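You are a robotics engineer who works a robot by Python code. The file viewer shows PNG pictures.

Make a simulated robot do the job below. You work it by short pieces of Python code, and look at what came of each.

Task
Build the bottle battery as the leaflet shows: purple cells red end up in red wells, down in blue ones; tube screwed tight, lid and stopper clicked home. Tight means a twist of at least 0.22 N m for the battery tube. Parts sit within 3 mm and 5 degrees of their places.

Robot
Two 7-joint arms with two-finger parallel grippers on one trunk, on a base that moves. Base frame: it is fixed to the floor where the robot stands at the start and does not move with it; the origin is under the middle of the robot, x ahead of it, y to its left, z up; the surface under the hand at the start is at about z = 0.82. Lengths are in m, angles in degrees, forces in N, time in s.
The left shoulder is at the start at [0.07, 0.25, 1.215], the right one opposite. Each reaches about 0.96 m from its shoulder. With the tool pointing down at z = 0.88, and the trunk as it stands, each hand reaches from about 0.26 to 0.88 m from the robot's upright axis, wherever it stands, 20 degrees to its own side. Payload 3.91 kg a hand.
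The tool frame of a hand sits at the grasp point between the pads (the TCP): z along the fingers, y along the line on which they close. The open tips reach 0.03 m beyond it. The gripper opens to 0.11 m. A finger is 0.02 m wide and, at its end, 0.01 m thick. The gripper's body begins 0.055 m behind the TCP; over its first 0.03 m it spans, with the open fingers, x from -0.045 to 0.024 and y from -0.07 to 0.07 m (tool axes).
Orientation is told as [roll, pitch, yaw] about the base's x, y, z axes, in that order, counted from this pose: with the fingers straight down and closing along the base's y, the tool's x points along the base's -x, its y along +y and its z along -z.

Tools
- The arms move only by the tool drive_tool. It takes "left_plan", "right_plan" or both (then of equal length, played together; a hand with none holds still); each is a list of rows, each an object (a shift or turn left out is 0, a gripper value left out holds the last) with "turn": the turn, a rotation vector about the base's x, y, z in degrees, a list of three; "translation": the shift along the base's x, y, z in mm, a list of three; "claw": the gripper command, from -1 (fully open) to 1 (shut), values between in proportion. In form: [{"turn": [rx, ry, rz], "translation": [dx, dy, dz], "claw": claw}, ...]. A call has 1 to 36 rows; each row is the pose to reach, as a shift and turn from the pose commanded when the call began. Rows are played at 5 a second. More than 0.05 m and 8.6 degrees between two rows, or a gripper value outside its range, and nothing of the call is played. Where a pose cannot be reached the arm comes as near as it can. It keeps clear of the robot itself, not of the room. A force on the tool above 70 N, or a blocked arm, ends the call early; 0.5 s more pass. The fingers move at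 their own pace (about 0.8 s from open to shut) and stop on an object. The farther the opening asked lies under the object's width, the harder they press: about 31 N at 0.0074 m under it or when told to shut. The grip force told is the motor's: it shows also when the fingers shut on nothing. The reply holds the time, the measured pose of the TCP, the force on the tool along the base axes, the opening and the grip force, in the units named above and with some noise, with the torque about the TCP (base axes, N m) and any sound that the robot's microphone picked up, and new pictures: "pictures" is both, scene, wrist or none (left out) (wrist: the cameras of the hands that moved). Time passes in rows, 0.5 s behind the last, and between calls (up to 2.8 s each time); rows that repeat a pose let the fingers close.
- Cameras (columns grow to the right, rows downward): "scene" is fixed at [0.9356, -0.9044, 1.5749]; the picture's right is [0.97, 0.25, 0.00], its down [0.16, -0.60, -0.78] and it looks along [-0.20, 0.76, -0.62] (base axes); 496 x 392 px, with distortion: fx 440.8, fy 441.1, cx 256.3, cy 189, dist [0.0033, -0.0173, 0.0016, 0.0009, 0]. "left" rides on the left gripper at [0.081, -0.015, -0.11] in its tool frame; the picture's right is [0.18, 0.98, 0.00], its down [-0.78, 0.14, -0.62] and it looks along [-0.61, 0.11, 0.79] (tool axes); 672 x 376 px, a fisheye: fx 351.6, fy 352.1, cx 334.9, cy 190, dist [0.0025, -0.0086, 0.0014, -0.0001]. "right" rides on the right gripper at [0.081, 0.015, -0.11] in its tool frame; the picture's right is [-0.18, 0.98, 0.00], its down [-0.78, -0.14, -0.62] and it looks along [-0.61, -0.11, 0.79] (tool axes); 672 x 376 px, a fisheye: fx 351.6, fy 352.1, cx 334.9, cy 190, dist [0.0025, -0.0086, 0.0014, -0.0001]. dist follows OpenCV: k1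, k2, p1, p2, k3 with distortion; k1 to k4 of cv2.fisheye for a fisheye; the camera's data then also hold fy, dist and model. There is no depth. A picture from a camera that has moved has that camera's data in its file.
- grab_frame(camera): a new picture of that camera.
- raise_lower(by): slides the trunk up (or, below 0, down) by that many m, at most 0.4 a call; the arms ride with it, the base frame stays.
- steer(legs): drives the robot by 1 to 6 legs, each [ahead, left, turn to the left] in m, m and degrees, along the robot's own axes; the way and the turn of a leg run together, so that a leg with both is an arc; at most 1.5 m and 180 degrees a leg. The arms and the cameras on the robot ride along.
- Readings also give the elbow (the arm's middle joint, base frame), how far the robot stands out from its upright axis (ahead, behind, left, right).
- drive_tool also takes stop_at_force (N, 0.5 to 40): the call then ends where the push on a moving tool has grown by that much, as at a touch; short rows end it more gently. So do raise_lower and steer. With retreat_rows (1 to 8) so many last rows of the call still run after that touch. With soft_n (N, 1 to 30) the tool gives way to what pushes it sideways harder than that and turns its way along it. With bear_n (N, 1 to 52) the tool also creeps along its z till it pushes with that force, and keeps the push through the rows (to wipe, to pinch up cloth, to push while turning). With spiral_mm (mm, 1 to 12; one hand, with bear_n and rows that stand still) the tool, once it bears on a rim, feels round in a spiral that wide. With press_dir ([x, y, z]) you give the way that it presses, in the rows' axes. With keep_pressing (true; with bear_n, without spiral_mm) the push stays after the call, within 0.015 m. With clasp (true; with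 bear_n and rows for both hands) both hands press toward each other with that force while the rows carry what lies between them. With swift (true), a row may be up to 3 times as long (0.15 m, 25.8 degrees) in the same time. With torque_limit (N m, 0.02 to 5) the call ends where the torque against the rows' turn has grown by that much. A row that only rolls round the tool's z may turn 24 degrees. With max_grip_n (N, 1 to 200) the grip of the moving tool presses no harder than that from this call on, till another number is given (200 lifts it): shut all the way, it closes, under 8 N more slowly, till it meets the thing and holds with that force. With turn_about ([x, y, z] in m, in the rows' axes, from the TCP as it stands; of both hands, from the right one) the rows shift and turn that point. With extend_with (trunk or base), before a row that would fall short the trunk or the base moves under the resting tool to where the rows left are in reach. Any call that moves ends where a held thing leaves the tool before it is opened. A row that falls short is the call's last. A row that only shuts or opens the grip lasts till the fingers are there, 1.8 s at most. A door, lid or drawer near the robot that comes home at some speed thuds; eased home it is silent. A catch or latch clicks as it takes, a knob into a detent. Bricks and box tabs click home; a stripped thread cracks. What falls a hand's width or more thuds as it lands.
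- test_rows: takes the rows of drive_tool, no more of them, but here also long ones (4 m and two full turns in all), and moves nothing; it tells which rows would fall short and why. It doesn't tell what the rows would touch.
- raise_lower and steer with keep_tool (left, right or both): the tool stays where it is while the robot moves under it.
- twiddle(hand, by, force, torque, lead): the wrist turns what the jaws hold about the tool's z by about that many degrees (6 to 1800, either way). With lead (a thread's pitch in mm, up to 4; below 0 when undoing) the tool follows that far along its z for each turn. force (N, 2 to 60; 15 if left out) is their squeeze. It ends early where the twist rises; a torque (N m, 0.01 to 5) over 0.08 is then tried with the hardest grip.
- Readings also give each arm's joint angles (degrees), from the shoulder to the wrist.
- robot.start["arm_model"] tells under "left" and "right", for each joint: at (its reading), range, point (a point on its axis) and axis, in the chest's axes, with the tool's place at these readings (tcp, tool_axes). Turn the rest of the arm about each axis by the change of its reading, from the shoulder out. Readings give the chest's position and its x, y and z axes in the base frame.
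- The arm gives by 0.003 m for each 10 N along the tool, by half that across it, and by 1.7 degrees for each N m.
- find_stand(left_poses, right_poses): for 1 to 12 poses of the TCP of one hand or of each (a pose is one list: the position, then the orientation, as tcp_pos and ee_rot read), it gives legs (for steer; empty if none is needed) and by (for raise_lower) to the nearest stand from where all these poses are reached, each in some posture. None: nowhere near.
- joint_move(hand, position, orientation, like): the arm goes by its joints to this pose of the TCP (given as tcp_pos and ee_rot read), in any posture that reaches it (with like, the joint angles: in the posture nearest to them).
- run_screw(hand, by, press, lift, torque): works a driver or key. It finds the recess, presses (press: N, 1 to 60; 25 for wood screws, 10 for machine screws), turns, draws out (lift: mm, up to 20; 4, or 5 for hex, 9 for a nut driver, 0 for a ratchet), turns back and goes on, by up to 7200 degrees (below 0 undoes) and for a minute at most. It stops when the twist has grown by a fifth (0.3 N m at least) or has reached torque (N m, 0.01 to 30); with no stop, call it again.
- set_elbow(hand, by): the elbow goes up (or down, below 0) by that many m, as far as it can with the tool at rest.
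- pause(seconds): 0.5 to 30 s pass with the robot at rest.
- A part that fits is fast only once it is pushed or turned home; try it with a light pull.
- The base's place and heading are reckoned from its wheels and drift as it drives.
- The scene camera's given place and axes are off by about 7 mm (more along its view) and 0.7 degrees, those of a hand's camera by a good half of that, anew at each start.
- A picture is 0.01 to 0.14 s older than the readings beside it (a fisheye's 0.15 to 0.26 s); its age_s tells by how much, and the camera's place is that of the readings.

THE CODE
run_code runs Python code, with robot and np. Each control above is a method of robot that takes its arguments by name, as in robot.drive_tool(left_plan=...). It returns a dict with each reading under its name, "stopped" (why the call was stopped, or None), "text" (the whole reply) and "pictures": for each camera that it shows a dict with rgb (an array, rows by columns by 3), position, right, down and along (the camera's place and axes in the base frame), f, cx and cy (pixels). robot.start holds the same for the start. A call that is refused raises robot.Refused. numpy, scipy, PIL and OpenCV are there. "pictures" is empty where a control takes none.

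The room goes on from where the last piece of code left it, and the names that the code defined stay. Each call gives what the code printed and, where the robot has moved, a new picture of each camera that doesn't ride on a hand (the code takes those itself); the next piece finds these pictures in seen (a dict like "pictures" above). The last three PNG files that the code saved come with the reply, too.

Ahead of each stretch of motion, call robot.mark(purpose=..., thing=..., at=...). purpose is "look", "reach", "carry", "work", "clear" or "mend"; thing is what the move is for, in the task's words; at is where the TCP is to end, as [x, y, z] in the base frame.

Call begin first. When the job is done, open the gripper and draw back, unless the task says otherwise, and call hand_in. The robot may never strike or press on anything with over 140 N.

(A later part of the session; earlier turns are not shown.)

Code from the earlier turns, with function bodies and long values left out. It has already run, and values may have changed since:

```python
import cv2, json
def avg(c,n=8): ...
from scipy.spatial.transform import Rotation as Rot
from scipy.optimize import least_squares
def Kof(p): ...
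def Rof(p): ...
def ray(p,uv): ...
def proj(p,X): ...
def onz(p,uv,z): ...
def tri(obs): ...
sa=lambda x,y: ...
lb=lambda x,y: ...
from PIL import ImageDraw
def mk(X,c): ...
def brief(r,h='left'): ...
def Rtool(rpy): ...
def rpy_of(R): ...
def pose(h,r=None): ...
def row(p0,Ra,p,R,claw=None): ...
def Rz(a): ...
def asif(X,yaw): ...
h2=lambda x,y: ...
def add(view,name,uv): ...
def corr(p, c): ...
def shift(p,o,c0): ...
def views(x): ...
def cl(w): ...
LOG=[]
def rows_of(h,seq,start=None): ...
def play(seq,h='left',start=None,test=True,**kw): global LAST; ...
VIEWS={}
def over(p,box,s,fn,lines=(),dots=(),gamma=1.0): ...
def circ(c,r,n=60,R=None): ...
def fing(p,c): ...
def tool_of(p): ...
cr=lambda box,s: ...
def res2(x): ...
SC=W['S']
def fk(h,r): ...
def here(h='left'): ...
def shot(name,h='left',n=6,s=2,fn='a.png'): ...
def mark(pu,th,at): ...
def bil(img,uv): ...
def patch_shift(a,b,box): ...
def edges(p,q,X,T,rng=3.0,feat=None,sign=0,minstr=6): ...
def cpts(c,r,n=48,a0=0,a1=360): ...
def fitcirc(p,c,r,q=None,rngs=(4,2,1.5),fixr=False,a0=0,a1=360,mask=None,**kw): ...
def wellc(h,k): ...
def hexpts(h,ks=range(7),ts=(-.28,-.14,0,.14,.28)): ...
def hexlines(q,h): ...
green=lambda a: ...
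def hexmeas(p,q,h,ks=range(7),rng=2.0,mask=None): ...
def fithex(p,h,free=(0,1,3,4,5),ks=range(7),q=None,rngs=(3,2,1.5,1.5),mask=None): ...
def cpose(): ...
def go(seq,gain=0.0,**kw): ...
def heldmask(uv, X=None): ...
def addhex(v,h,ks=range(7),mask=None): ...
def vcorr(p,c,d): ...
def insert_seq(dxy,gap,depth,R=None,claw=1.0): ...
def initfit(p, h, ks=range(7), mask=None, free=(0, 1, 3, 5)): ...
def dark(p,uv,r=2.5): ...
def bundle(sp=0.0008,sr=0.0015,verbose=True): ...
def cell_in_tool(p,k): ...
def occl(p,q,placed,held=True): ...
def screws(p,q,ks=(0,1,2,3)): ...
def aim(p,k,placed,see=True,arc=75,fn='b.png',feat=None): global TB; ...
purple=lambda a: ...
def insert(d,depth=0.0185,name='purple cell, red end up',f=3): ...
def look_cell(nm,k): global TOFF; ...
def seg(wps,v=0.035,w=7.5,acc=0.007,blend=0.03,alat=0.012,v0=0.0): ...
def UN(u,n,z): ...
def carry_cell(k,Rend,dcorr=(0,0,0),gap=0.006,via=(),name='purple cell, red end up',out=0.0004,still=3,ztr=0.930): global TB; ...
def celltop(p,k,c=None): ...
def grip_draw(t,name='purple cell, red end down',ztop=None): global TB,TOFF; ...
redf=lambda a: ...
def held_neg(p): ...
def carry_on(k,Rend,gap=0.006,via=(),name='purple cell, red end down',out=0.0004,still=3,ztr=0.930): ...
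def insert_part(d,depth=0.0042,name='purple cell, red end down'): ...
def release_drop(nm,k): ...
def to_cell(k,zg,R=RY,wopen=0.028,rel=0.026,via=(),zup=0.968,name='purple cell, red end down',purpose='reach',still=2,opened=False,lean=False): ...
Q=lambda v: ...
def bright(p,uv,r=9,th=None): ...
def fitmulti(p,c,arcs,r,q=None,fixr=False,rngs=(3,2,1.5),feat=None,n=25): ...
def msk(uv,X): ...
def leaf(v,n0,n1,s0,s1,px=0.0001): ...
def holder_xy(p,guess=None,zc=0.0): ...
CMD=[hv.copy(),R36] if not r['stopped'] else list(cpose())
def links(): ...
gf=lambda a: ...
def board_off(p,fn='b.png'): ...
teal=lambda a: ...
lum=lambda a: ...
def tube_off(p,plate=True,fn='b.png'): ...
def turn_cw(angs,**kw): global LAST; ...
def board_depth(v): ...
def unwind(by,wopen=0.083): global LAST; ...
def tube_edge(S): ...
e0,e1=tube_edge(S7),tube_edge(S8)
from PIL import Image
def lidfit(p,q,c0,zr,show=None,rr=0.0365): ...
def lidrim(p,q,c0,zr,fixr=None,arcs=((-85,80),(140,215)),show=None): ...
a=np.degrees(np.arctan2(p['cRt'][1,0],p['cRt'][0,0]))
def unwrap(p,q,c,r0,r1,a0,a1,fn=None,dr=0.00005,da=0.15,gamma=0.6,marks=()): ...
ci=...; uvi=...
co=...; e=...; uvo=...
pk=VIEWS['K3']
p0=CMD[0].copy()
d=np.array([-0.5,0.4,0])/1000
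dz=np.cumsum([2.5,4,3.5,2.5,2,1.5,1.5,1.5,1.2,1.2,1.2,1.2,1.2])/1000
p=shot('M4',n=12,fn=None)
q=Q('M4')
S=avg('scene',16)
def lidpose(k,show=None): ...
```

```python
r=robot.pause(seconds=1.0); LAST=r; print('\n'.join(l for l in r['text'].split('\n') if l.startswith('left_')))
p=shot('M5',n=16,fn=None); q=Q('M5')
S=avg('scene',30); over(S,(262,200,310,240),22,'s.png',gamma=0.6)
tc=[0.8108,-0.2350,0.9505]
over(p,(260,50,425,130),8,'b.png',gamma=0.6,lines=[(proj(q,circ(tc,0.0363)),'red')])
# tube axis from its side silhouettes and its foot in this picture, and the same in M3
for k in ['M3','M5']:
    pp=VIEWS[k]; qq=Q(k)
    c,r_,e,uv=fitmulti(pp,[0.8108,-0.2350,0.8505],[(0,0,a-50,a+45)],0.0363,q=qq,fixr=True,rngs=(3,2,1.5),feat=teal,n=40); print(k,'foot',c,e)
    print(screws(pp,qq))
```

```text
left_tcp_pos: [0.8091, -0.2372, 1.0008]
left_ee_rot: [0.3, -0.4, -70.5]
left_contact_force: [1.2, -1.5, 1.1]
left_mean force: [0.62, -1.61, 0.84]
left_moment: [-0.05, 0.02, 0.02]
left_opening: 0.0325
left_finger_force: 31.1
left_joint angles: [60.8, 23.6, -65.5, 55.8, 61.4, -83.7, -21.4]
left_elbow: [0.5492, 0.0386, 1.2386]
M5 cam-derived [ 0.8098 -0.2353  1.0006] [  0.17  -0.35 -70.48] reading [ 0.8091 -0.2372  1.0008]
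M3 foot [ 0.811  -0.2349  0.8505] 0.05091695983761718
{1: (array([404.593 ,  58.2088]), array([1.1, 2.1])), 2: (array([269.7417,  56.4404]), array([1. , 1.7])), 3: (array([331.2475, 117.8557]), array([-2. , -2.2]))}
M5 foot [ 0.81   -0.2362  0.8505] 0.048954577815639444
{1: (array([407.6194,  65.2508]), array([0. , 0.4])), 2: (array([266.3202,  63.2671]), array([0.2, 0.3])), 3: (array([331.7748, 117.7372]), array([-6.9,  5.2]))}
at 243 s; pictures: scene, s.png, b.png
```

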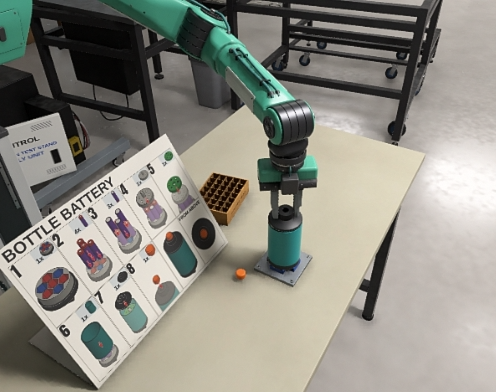

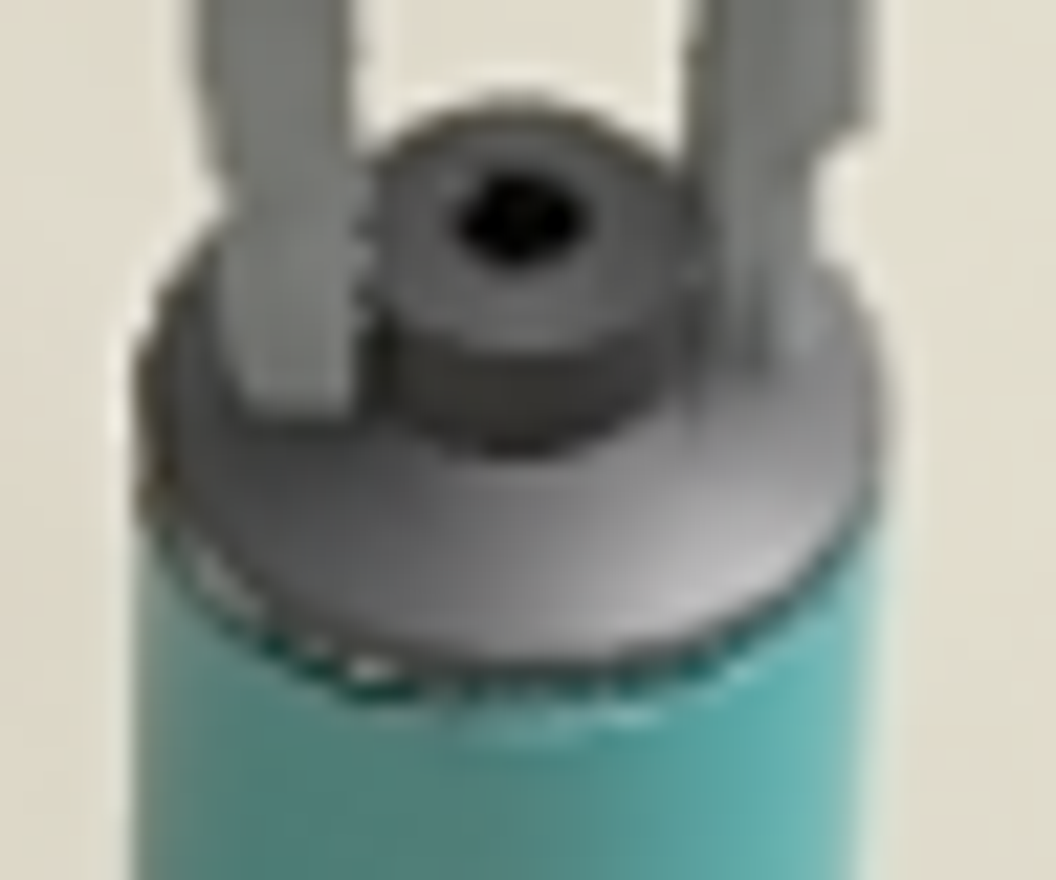

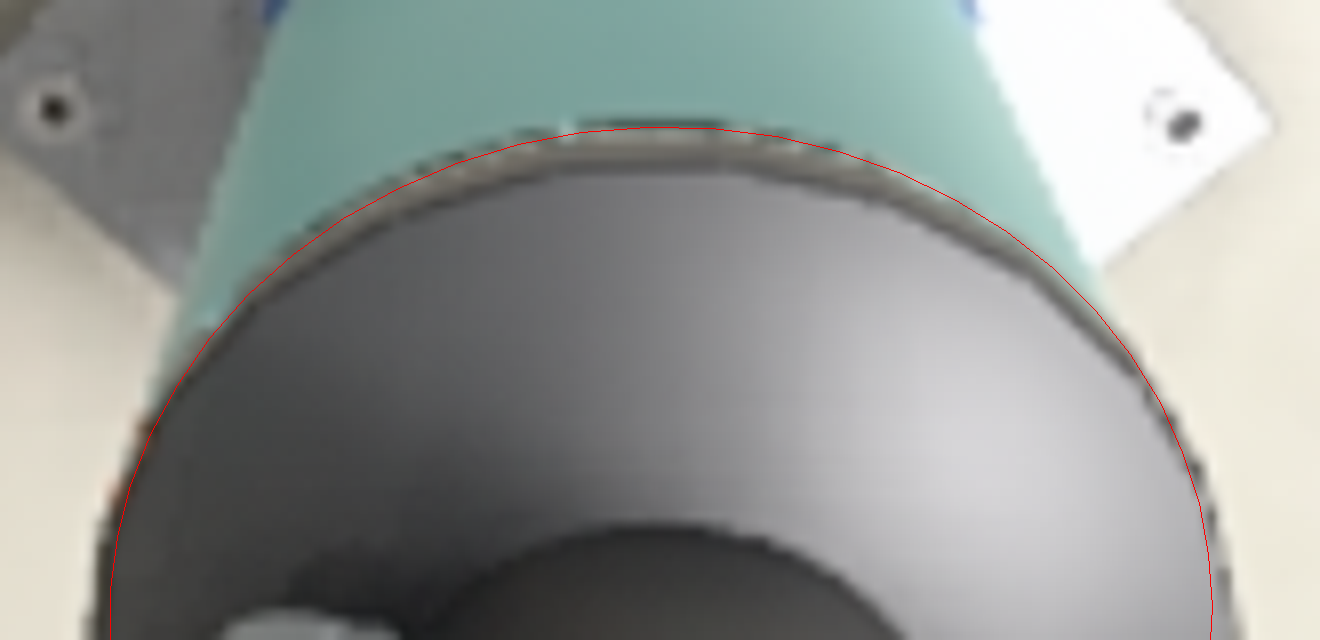

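```python
CMD[0],CMD[1]=cpose(); p0=CMD[0].copy(); xt=CMD[1][:,0].copy(); xt[2]=0; yt=CMD[1][:,1].copy(); yt[2]=0
d=-0.0017*xt+0.0002*yt
mark('carry','lid',p0+d)
r=go([(p0+d*0.6,CMD[1],1.0),(p0+d,CMD[1],1.0),(p0+d,CMD[1],1.0),(p0+d,CMD[1],1.0)])
print([l for l in r['text'].split('\n') if 'left_mean' in l])
p=shot('M6',n=16,fn=None); q=Q('M6')
S=avg('scene',30); over(S,(262,200,310,240),22,'s.png',gamma=0.6)
over(p,(255,50,430,205),6,'b.png',gamma=0.5)
c,r_,e,uv=fitmulti(p,[0.8108,-0.2350,0.8505],[(0,0,a-50,a+45)],0.0363,q=q,fixr=True,rngs=(3,2,1.5),feat=teal,n=40); print('foot',c,e,(c-p['ctcp']))
```

```text
4 rows; err mm [-1.  -1.   0.2]
t 243.8 stop None | left [0.8096, -0.2378, 1.0008] [0.2, -0.4, -70.5] F [0.0, -1.5, 0.8] M [-0.03, 0.0, -0.02] open 0.0325 grip 30.8 q [60.9, 23.4, -65.5, 55.4, 61.4, -83.7, -21.6] elb [0.5514, 0.0328, 1.2415]
   >> left joints allow a turn about the tool's z of: [150.0, -230.0]
   >> stops so far: 1
  C err mm [0.1 1.2 1.4] deg [ 0.1  -0.09  0.03]
['left_mean force: [-0.32, -0.89, -0.03]']
M6 cam-derived [ 0.8107 -0.2355  1.0021] [  0.29  -0.29 -70.45] reading [ 0.8096 -0.2378  1.0008]
foot [ 0.8108 -0.2361  0.8505] 0.04740310977189438 [ 0.0002 -0.0005 -0.1516]
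at 244 s; pictures: scene, s.png, b.png
```

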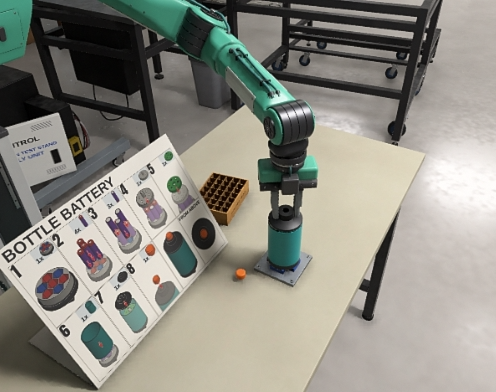

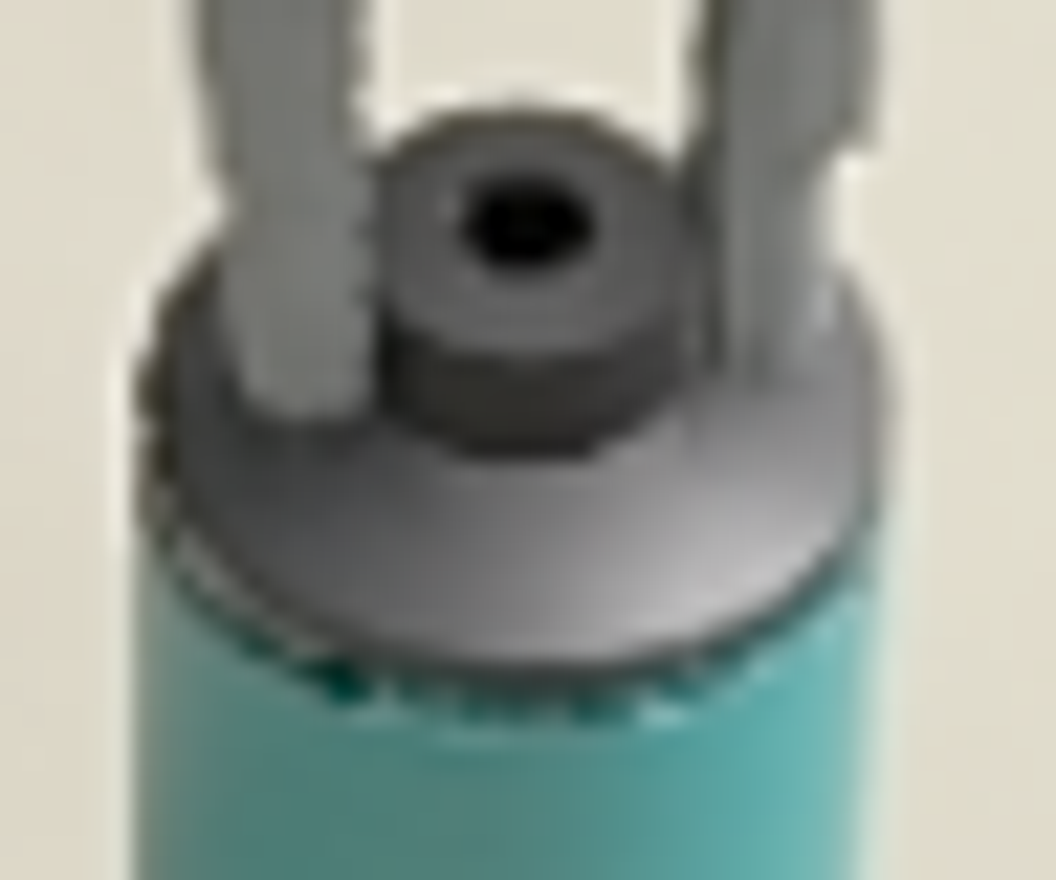

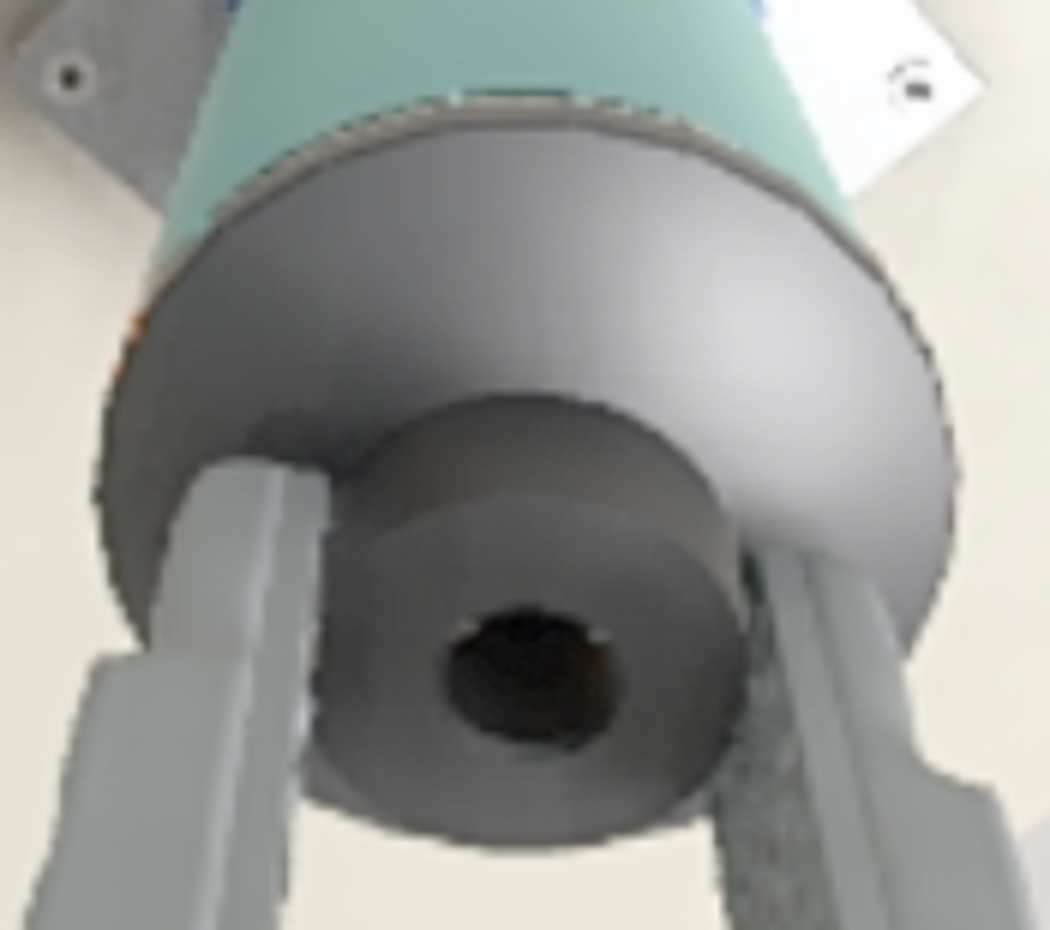

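```python
p0=CMD[0].copy(); d=-0.0016*xt
mark('carry','lid',p0+d-[0,0,0.005])
seq=[(p0+d*0.6,CMD[1],1.0),(p0+d,CMD[1],1.0),(p0+d,CMD[1],1.0)]+[(p0+d-[0,0,z/1000],CMD[1],1.0) for z in [1,2,3,4,5,6,7]]
r=go(seq,stop_at_force=7)
p=shot('M7',n=16,fn=None); q=Q('M7')
S=avg('scene',30); over(S,(262,200,310,240),22,'s.png',gamma=0.6)
over(p,(255,50,430,205),6,'b.png',gamma=0.5)
c,r_,e,uv=fitmulti(p,[0.8108,-0.2350,0.8505],[(0,0,a-50,a+45)],0.0363,q=q,fixr=True,rngs=(3,2,1.5),feat=teal,n=40); print('foot',c,e,(c-p['ctcp']))
```

```text
10 rows; err mm [ 1.2 -0.3  3.1]
t 246.4 stop stopped in row 10 (left hand): the force on the tool changed by as much as was asked; the commanded pose now lies on the row's line, as far along as the tool got | left [0.8123, -0.2386, 0.9967] [0.2, -0.3, -70.5] F [-1.3, 1.7, 0.1] M [-0.02, 0.03, 0.04] open 0.032 grip 31.6 q [60.9, 22.8, -65.4, 54.4, 61.2, -83.4, -22.0] elb [0.5498, 0.0271, 1.2364]
   >> left joints allow a turn about the tool's z of: [150.0, -230.0]
   >> stops so far: 1
   >> stopped in row 10 (left hand): the force on the tool changed by as much as was asked; the commanded pose now lies on the row's line, as far along as the tool got
M7 cam-derived [ 0.8113 -0.2377  0.9984] [  0.21  -0.35 -70.57] reading [ 0.8123 -0.2386  0.9967]
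foot [ 0.8103 -0.237   0.8505] 0.05675617044114886 [-0.001   0.0007 -0.1479]
at 246 s; pictures: scene, s.png, b.png
```

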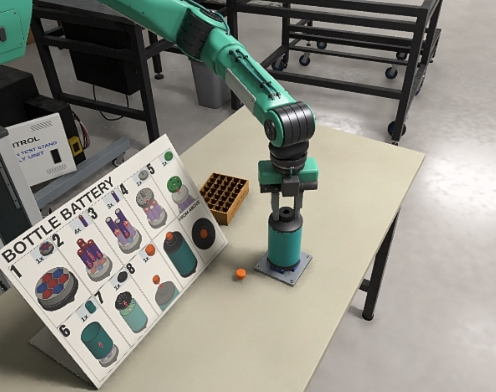

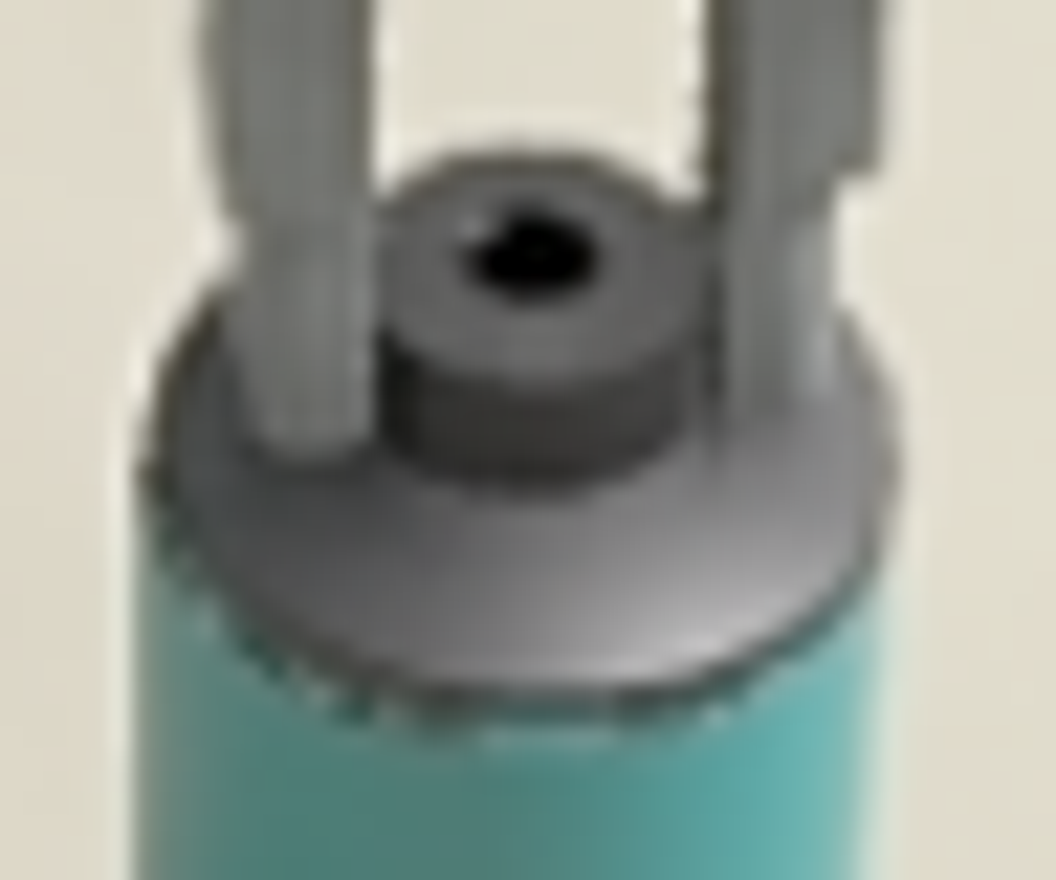

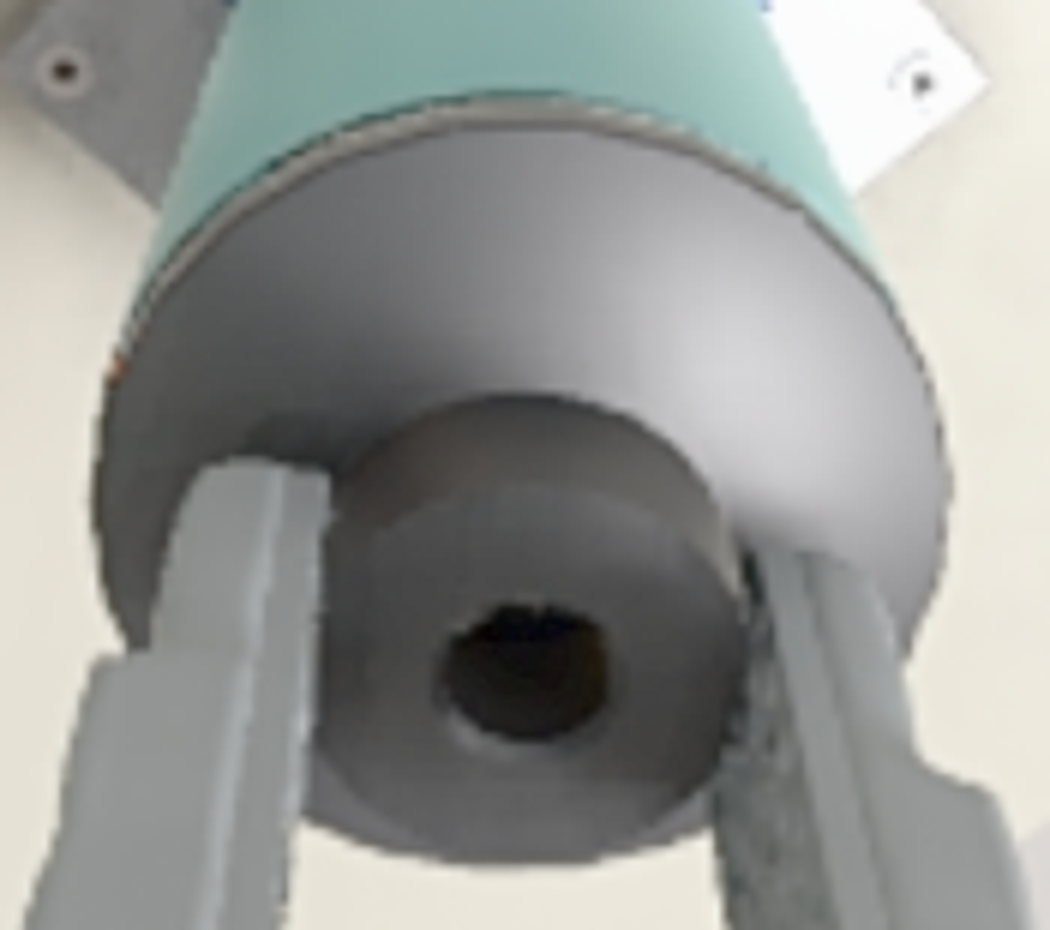

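```python
CMD[0],CMD[1]=cpose(); p0=CMD[0].copy(); d=np.array([-0.0005,0.0007,0])
mark('work','lid',p0+d-[0,0,0.002])
r=go([(p0+d,CMD[1],1.0)]*7,bear_n=25)
print([l for l in r['text'].split('\n') if 'left_mean' in l])
p=shot('M8',n=16,fn=None); q=Q('M8')
S=avg('scene',30); over(S,(262,200,310,240),22,'s.png',gamma=0.6)
over(p,(255,50,430,205),6,'b.png',gamma=0.5)
```

```text
7 rows; err mm [ 1.1 -0.3 -3.6]
t 247.9 stop None | left [0.8119, -0.2373, 0.9948] [0.2, -0.4, -70.2] F [-4.3, 2.5, 24.4] M [0.07, 0.2, 0.13] open 0.0319 grip 30.9 q [60.7, 22.1, -65.2, 52.7, 61.1, -82.8, -22.6] elb [0.5517, 0.0259, 1.2373]
   >> left joints allow a turn about the tool's z of: [150.0, -230.0]
   >> heard: snap
   >> stops so far: 1
['left_mean force: [-1.87, 2.0, 19.93]']
M8 cam-derived [ 0.8107 -0.2381  0.994 ] [  0.23  -0.4  -70.18] reading [ 0.8119 -0.2373  0.9948]
at 248 s; pictures: scene, s.png, b.png
```

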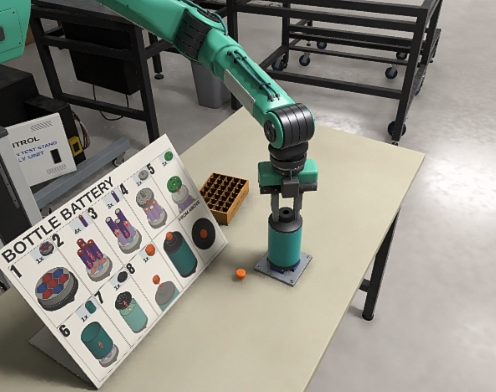

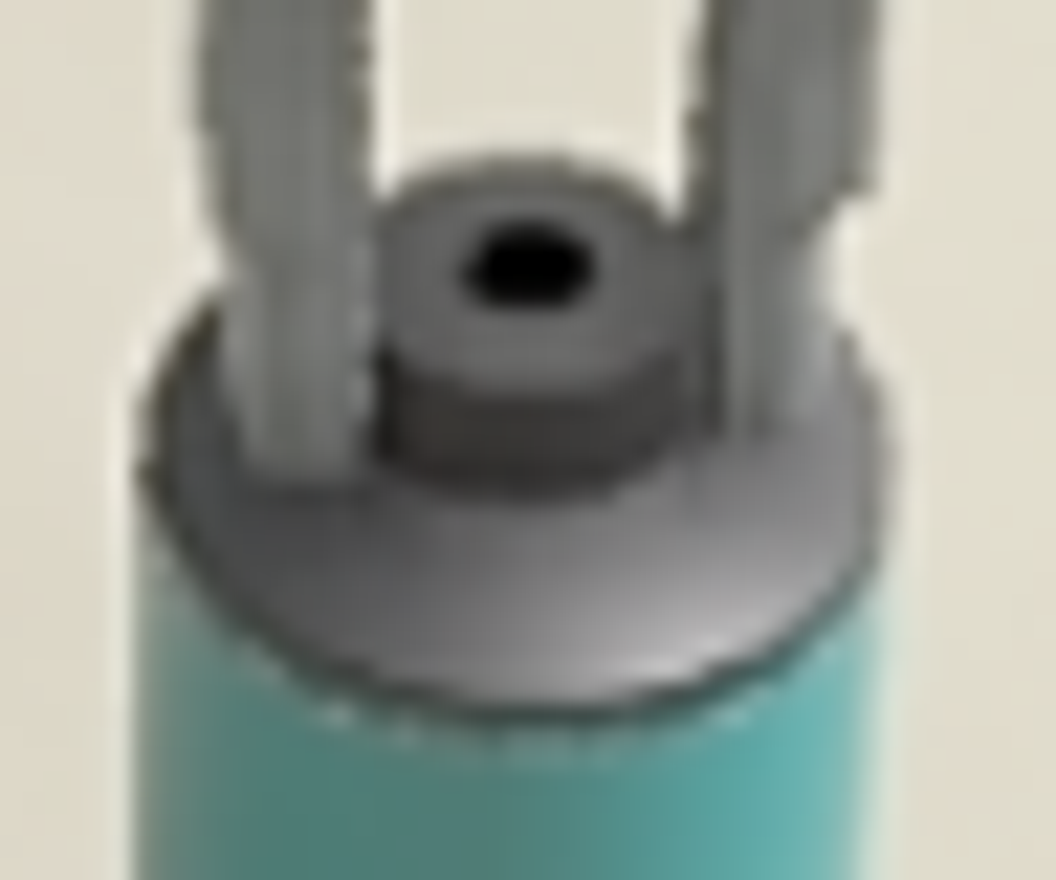

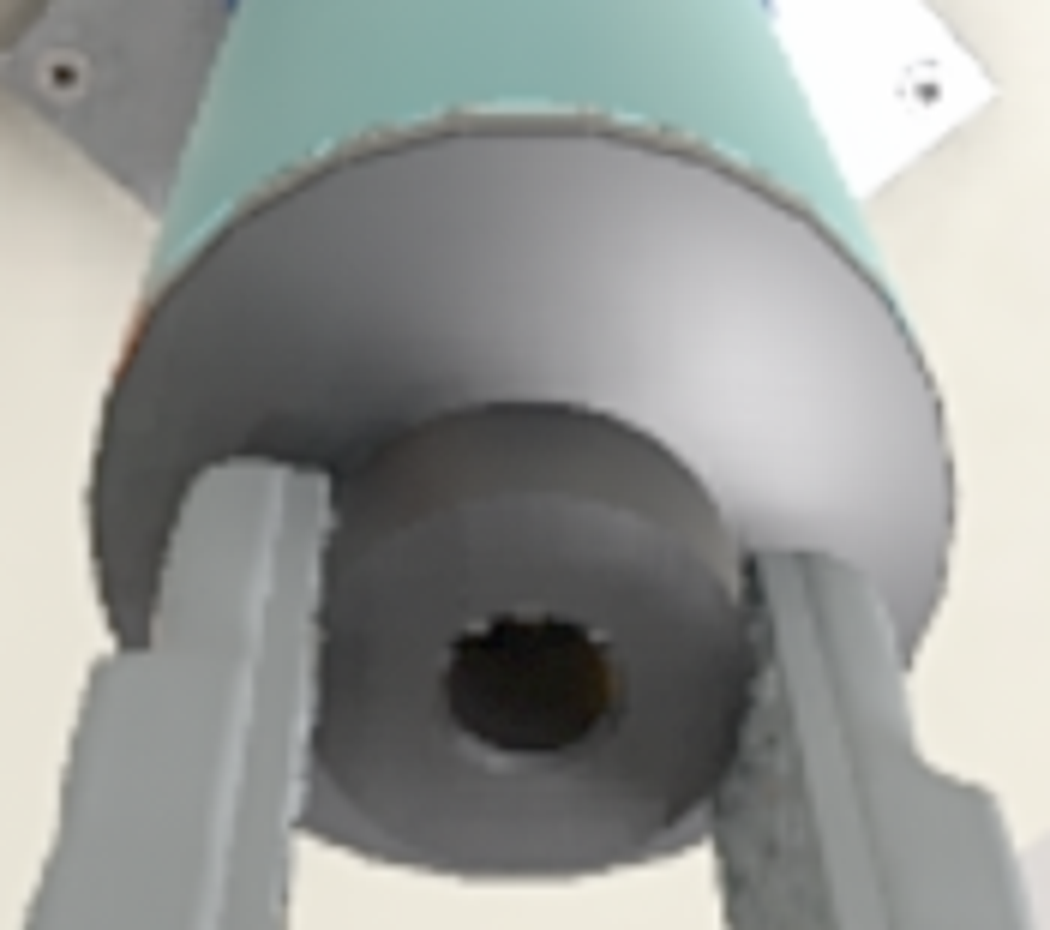

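```python
r=robot.pause(seconds=0.5); LAST=r; brief(r); print([l for l in r['text'].split('\n') if 'left_mean' in l]); print(cpose()[0])
```

```text
t 248.4 stop None | left [0.812, -0.2373, 0.9948] [0.2, -0.4, -70.2] F [-4.6, 2.8, 25.8] M [0.08, 0.25, 0.15] open 0.0319 grip 31.1 q [60.7, 22.1, -65.2, 52.6, 61.1, -82.8, -22.7] elb [0.5522, 0.0231, 1.2361]
   >> stops so far: 1
['left_mean force: [-4.13, 2.56, 25.31]']
[ 0.8108 -0.2381  0.994 ]
at 248 s; pictures: scene
```

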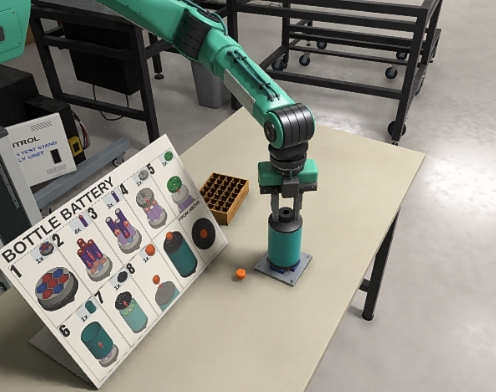

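```python
m=cpose(); mark('work','lid',m[0]+[0,0,0.001])
rows=[{'translation':[-0.3*z/8,0.3*z/8,z],'claw':1.0} for z in [2,4.5,6.5,7.7,8.3,8.3,8.3,8.3]]
r=robot.drive_tool(left_plan=rows); LAST=r; LOG.append(r); brief(r); print([l for l in r['text'].split('\n') if 'left_mean' in l])
p=shot('M9',n=16,fn=None); q=Q('M9')
S=avg('scene',30); over(S,(255,200,320,285),12,'s.png',gamma=0.6); print((tube_edge(S)-e0).mean()/0.309)
over(p,(255,50,430,205),6,'b.png',gamma=0.5)
```

```text
t 250.1 stop None | left [0.8117, -0.2372, 0.9949] [0.2, -0.4, -70.3] F [-1.6, 0.4, 8.7] M [0.0, 0.07, 0.1] open 0.0319 grip 30.4 q [60.5, 22.6, -65.1, 53.9, 60.9, -83.0, -22.2] elb [0.5492, 0.0281, 1.2358]
   >> left joints allow a turn about the tool's z of: [150.0, -230.0]
   >> stops so far: 1
['left_mean force: [-1.73, 1.06, 9.09]']
M9 cam-derived [ 0.8106 -0.238   0.9941] [  0.23  -0.44 -70.3 ] reading [ 0.8117 -0.2372  0.9949]
5.000509380977982
at 250 s; pictures: scene, s.png, b.png
```

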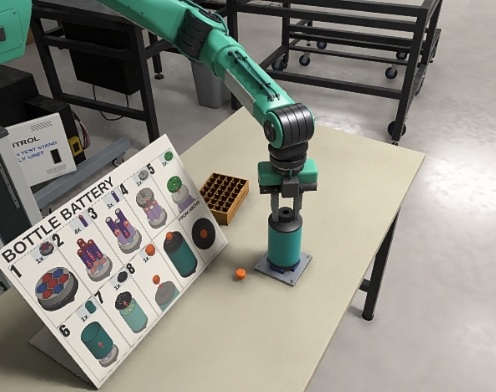

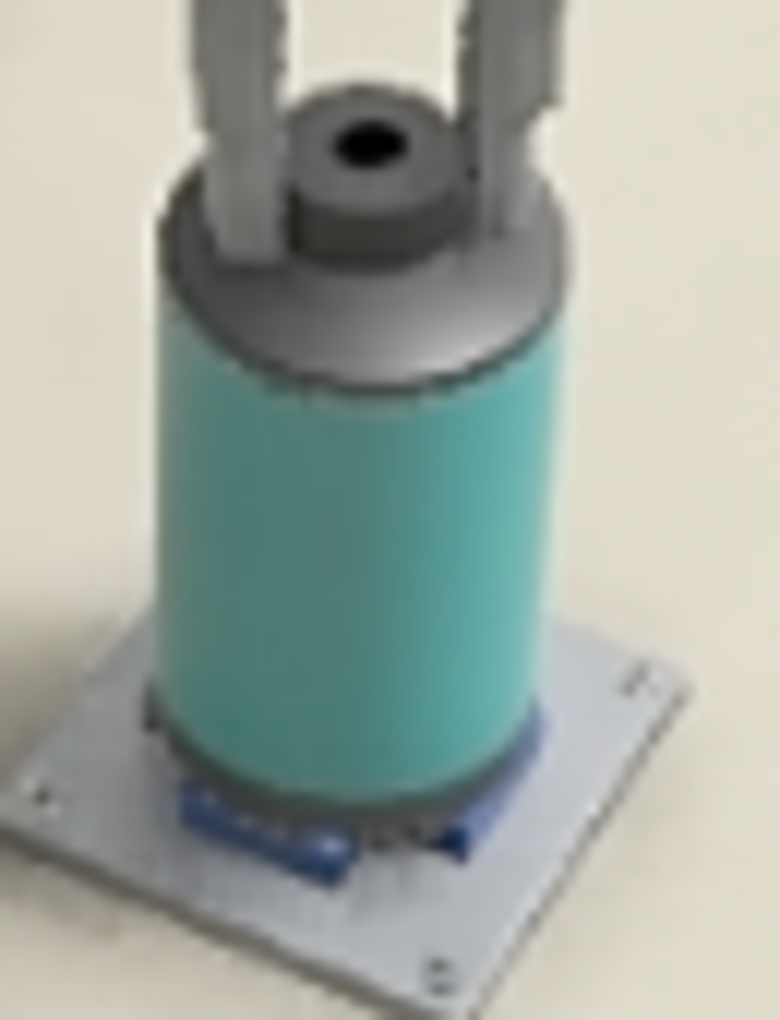

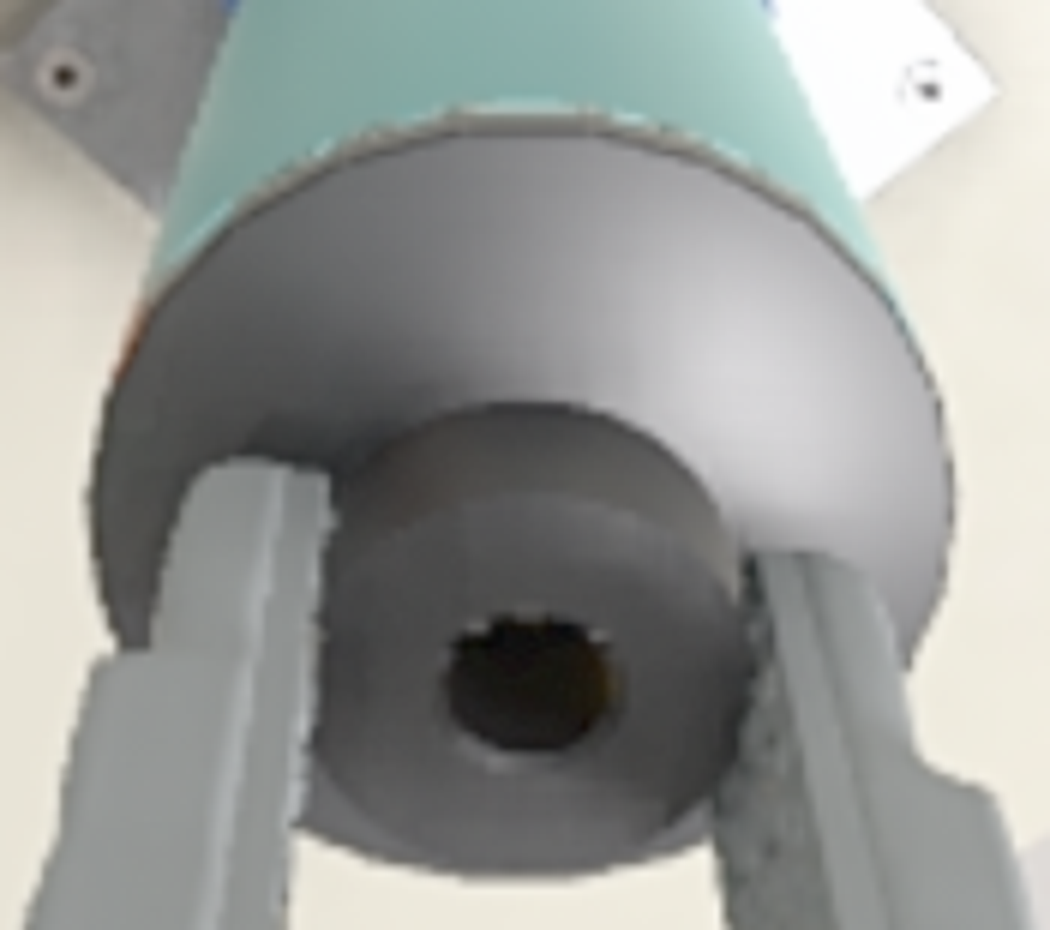

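```python
m=cpose(); mark('work','lid',m[0]+[0,0,0.001])
rows=[{'translation':[-0.2*z/6,0.2*z/6,z],'claw':1.0} for z in [2,4,5.3,6.0,6.0,6.0,6.0]]
r=robot.drive_tool(left_plan=rows); LAST=r; LOG.append(r); brief(r); print([l for l in r['text'].split('\n') if 'left_mean' in l])
p=shot('M10',n=16,fn=None); q=Q('M10')
S=avg('scene',30); over(S,(255,200,320,285),12,'s.png',gamma=0.6); print((tube_edge(S)-e0).mean()/0.309)
over(p,(255,50,430,205),6,'b.png',gamma=0.5)
```

```text
t 251.6 stop None | left [0.8115, -0.2368, 0.995] [0.3, -0.5, -70.3] F [0.5, -0.7, -3.4] M [-0.15, -0.09, 0.12] open 0.0319 grip 31.7 q [60.3, 23.1, -65.0, 55.0, 60.9, -83.1, -21.7] elb [0.5483, 0.0322, 1.2401]
   >> left joints allow a turn about the tool's z of: [150.0, -230.0]
   >> stops so far: 1
['left_mean force: [-0.01, -0.95, -3.04]']
M10 cam-derived [ 0.8108 -0.2374  0.9951] [  0.22  -0.63 -70.34] reading [ 0.8115 -0.2368  0.995 ]
4.708398062879028
at 252 s; pictures: scene, s.png, b.png
```

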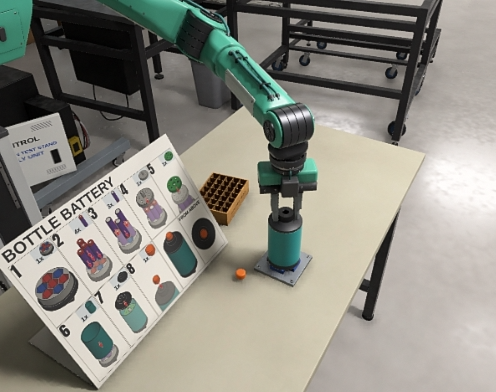

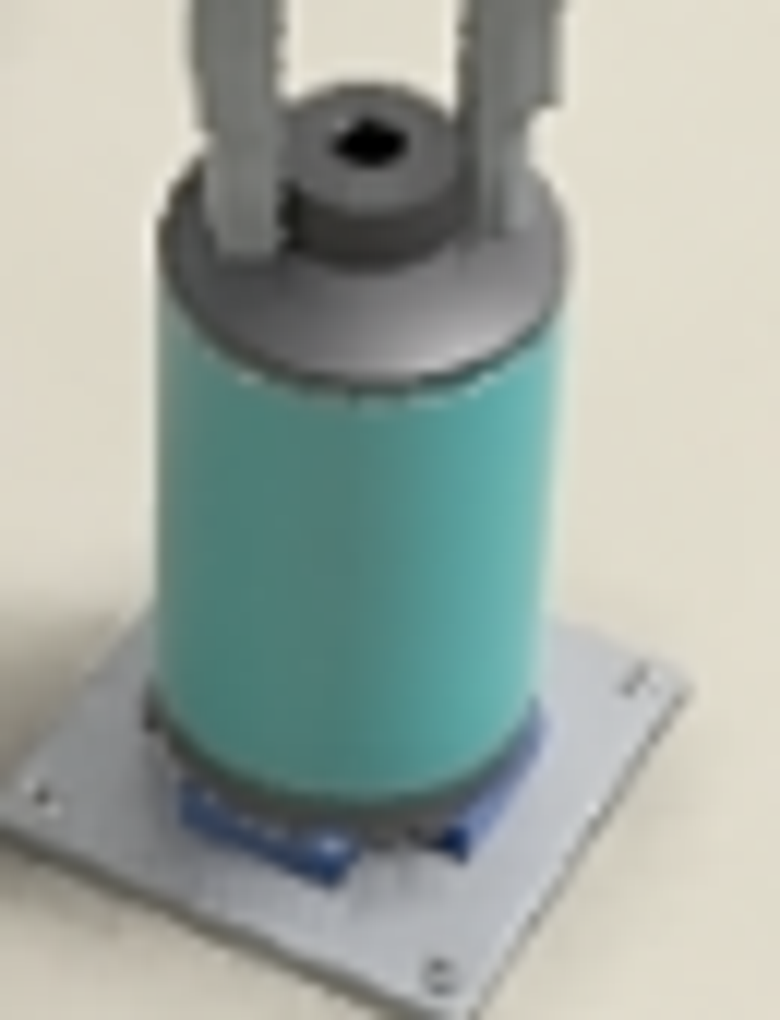

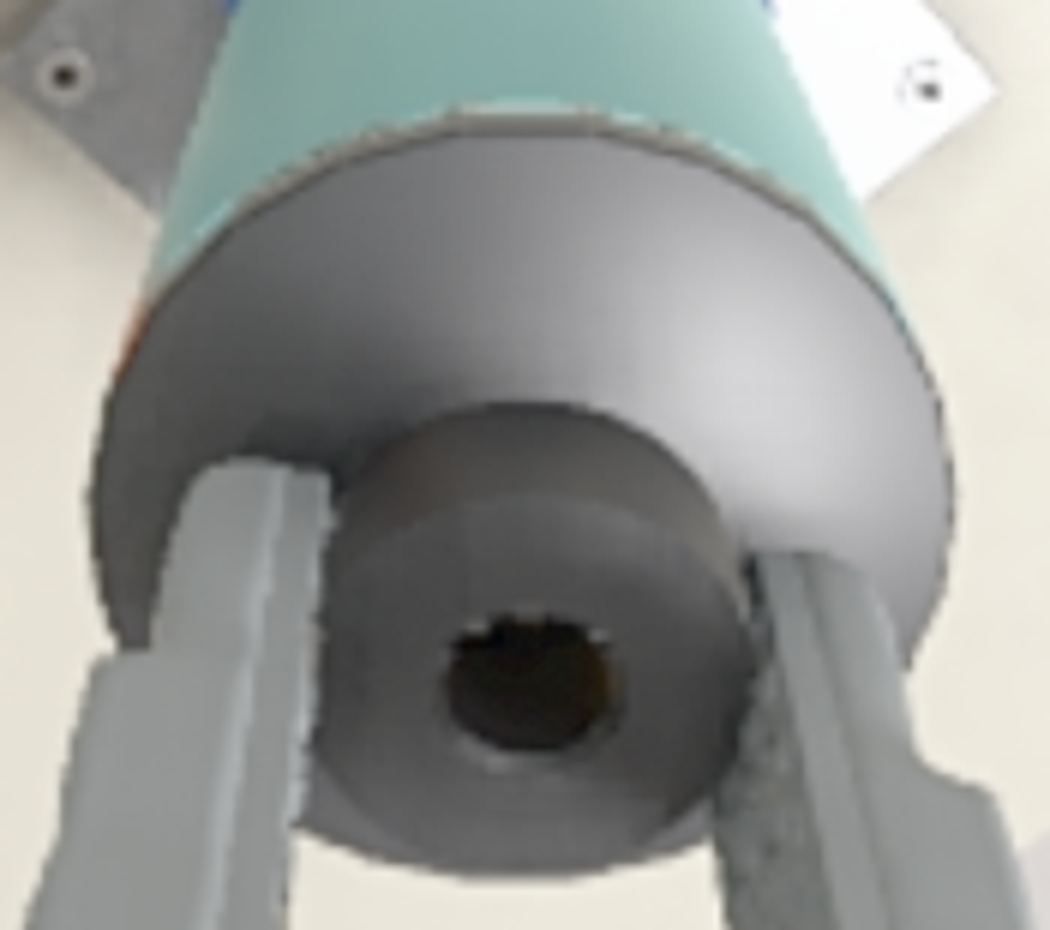

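```python
S0=np.array([0.728,-0.303,0.832])
orange=lambda a:(a[...,0:1]-a[...,2:3])
ims=[]; good=[]
for k in ['M10','M3','K3','K2','T7','T6','T3','P2','B1','C1','G1','i3','w2','Q3','Q4','Q5','T4']:
    q=Q(k); uv=proj(q,S0)
    if not(25<uv[0]<645 and 25<uv[1]<350): continue
    box=(int(uv[0])-24,int(uv[1])-24,int(uv[0])+24,int(uv[1])+24)
    im=over(VIEWS[k],box,6,None,gamma=0.8); d=S0-q['position']
    ImageDraw.Draw(im).text((3,3),'%s el %.0f az %.0f d %.2f'%(k,np.degrees(np.arctan2(-d[2],np.hypot(d[0],d[1]))),np.degrees(np.arctan2(d[1],d[0])),np.linalg.norm(d)),fill='blue'); ims.append(im); good.append(k)
W=Image.new('RGB',(288*5,288*((len(ims)+4)//5)))
for i,im in enumerate(ims): W.paste(im,(288*(i%5),288*(i//5)))
W.save('w.png'); print(good)
over(S,(228,262,254,288),30,'s.png',gamma=0.8)
```

```text
['M10', 'M3', 'K3', 'K2', 'T7', 'T3', 'P2', 'B1', 'C1', 'G1', 'i3', 'w2', 'Q5', 'T4']
at 252 s; pictures: w.png, s.png
```

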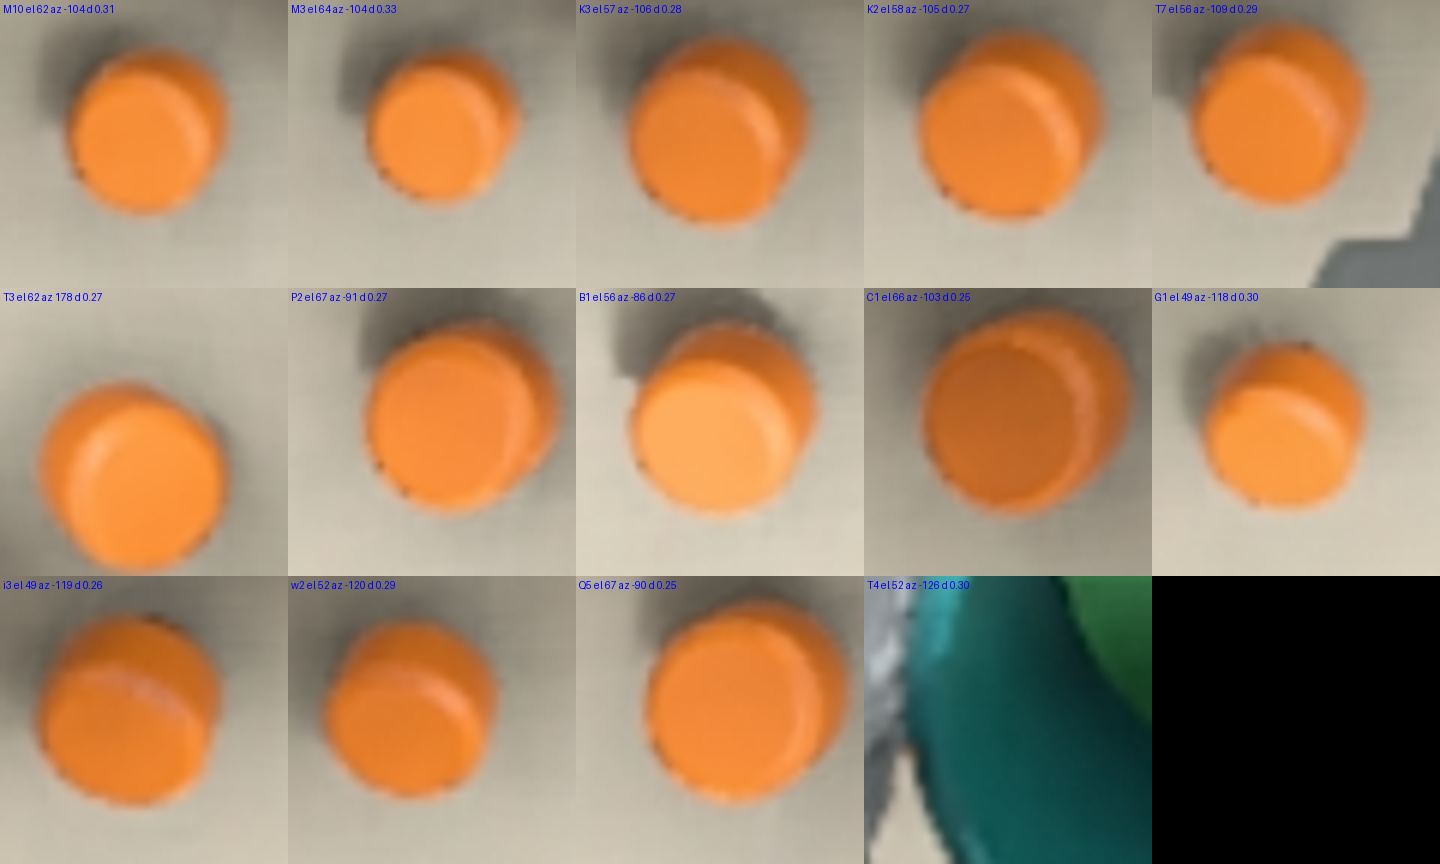

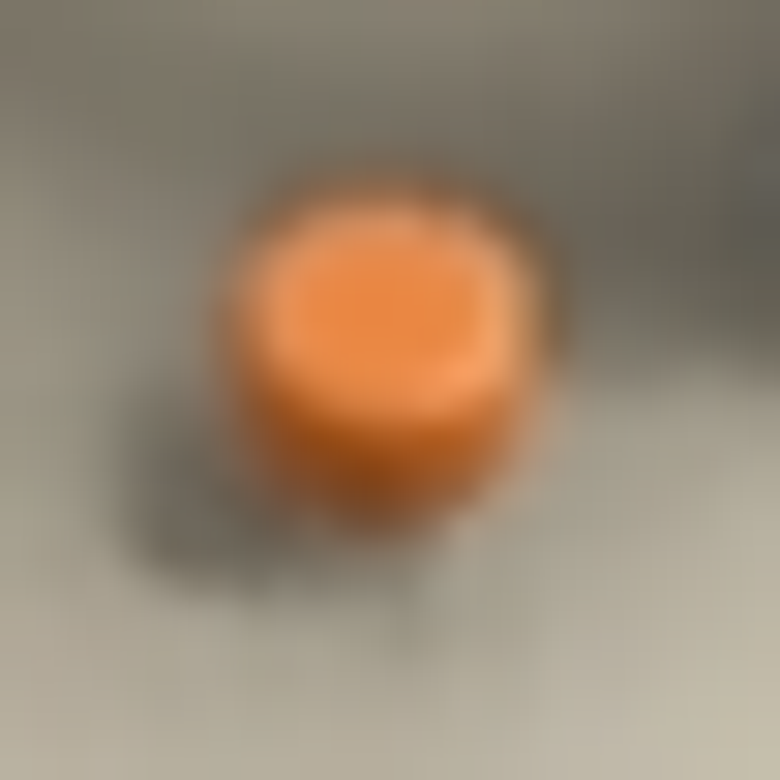

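```python
def sil(p,uv0,half=26,s=8):
    x0,y0=int(uv0[0])-half,int(uv0[1])-half
    A=p['f64'][max(y0,0):y0+2*half,max(x0,0):x0+2*half].astype(np.float32); x0=max(x0,0); y0=max(y0,0)
    F=(A[...,0]-A[...,2])/(A[...,0]+A[...,2]+10); F=cv2.resize(F,None,fx=s,fy=s,interpolation=cv2.INTER_LINEAR)
    th=(np.percentile(F,97)*0.9+np.median(np.r_[F[0],F[-1]]))/2*0.95
    cs,_=cv2.findContours((F>th).astype(np.uint8),cv2.RETR_EXTERNAL,cv2.CHAIN_APPROX_NONE); c=max(cs,key=cv2.contourArea)[:,0]
    return (c+.5)/s-.5+[x0,y0]
dirs=np.c_[np.cos(np.radians(np.arange(0,360,15))),np.sin(np.radians(np.arange(0,360,15)))]
ks=[k for k in good if k!='T4']
obs=[(Q(k),(sil(VIEWS[k],proj(Q(k),S0))@dirs.T).max(0)) for k in ks]
def smodel(x): return np.vstack([circ([x[0],x[1],x[2]],x[4]-0.0013),circ([x[0],x[1],x[2]-0.0015],x[4]),circ([x[0],x[1],x[3]],x[4])])
f=lambda x:np.concatenate([(proj(q_,smodel(x))@dirs.T).max(0)-o for q_,o in obs])
s=least_squares(f,[0.728,-0.303,0.838,0.828,0.011],loss='soft_l1',x_scale=.001); print(s.x.round(4),np.abs(s.fun).reshape(len(ks),-1).mean(1).round(1))
# per view shift free: head height and radius
def f2(x): return np.concatenate([(proj(q_,smodel([x[2+2*i],x[3+2*i],s.x[2],x[0],x[1]]))@dirs.T).max(0)-o for i,(q_,o) in enumerate(obs)])
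s2=least_squares(f2,np.r_[s.x[3],s.x[4],np.tile(s.x[:2],len(ks))],x_scale=.001); print(s2.x[:2].round(4),np.abs(s2.fun).mean()); print(dict(zip(ks,s2.x[2:].reshape(-1,2).round(4).tolist())))
SS=dict(SC); SS['f64']=S['f64']; x=s.x
over(S,(228,262,254,288),30,'s.png',gamma=0.8,lines=[(proj(SS,circ([x[0],x[1],z],r_)),c) for z,r_,c in [(x[2],x[4]-.0013,'blue'),(x[3],x[4],'green'),(0.8205,0.006,'red')]])
```

```text
[ 0.727  -0.2979  0.8417  0.8307  0.0107] [0.6 0.6 0.7 0.3 2.  0.8 0.6 0.7 0.4 0.4 0.4 0.9 0.4]
[0.8306 0.0107] 0.1625200094780285
{'M10': [0.7271, -0.2987], 'M3': [0.7273, -0.2971], 'K3': [0.7269, -0.2988], 'K2': [0.7274, -0.298], 'T7': [0.7252, -0.2962], 'T3': [0.728, -0.2975], 'P2': [0.7274, -0.2973], 'B1': [0.7264, -0.2986], 'C1': [0.7272, -0.2982], 'G1': [0.7274, -0.298], 'i3': [0.7273, -0.2981], 'w2': [0.7258, -0.2979], 'Q5': [0.7267, -0.2977]}
at 252 s; pictures: s.png
```

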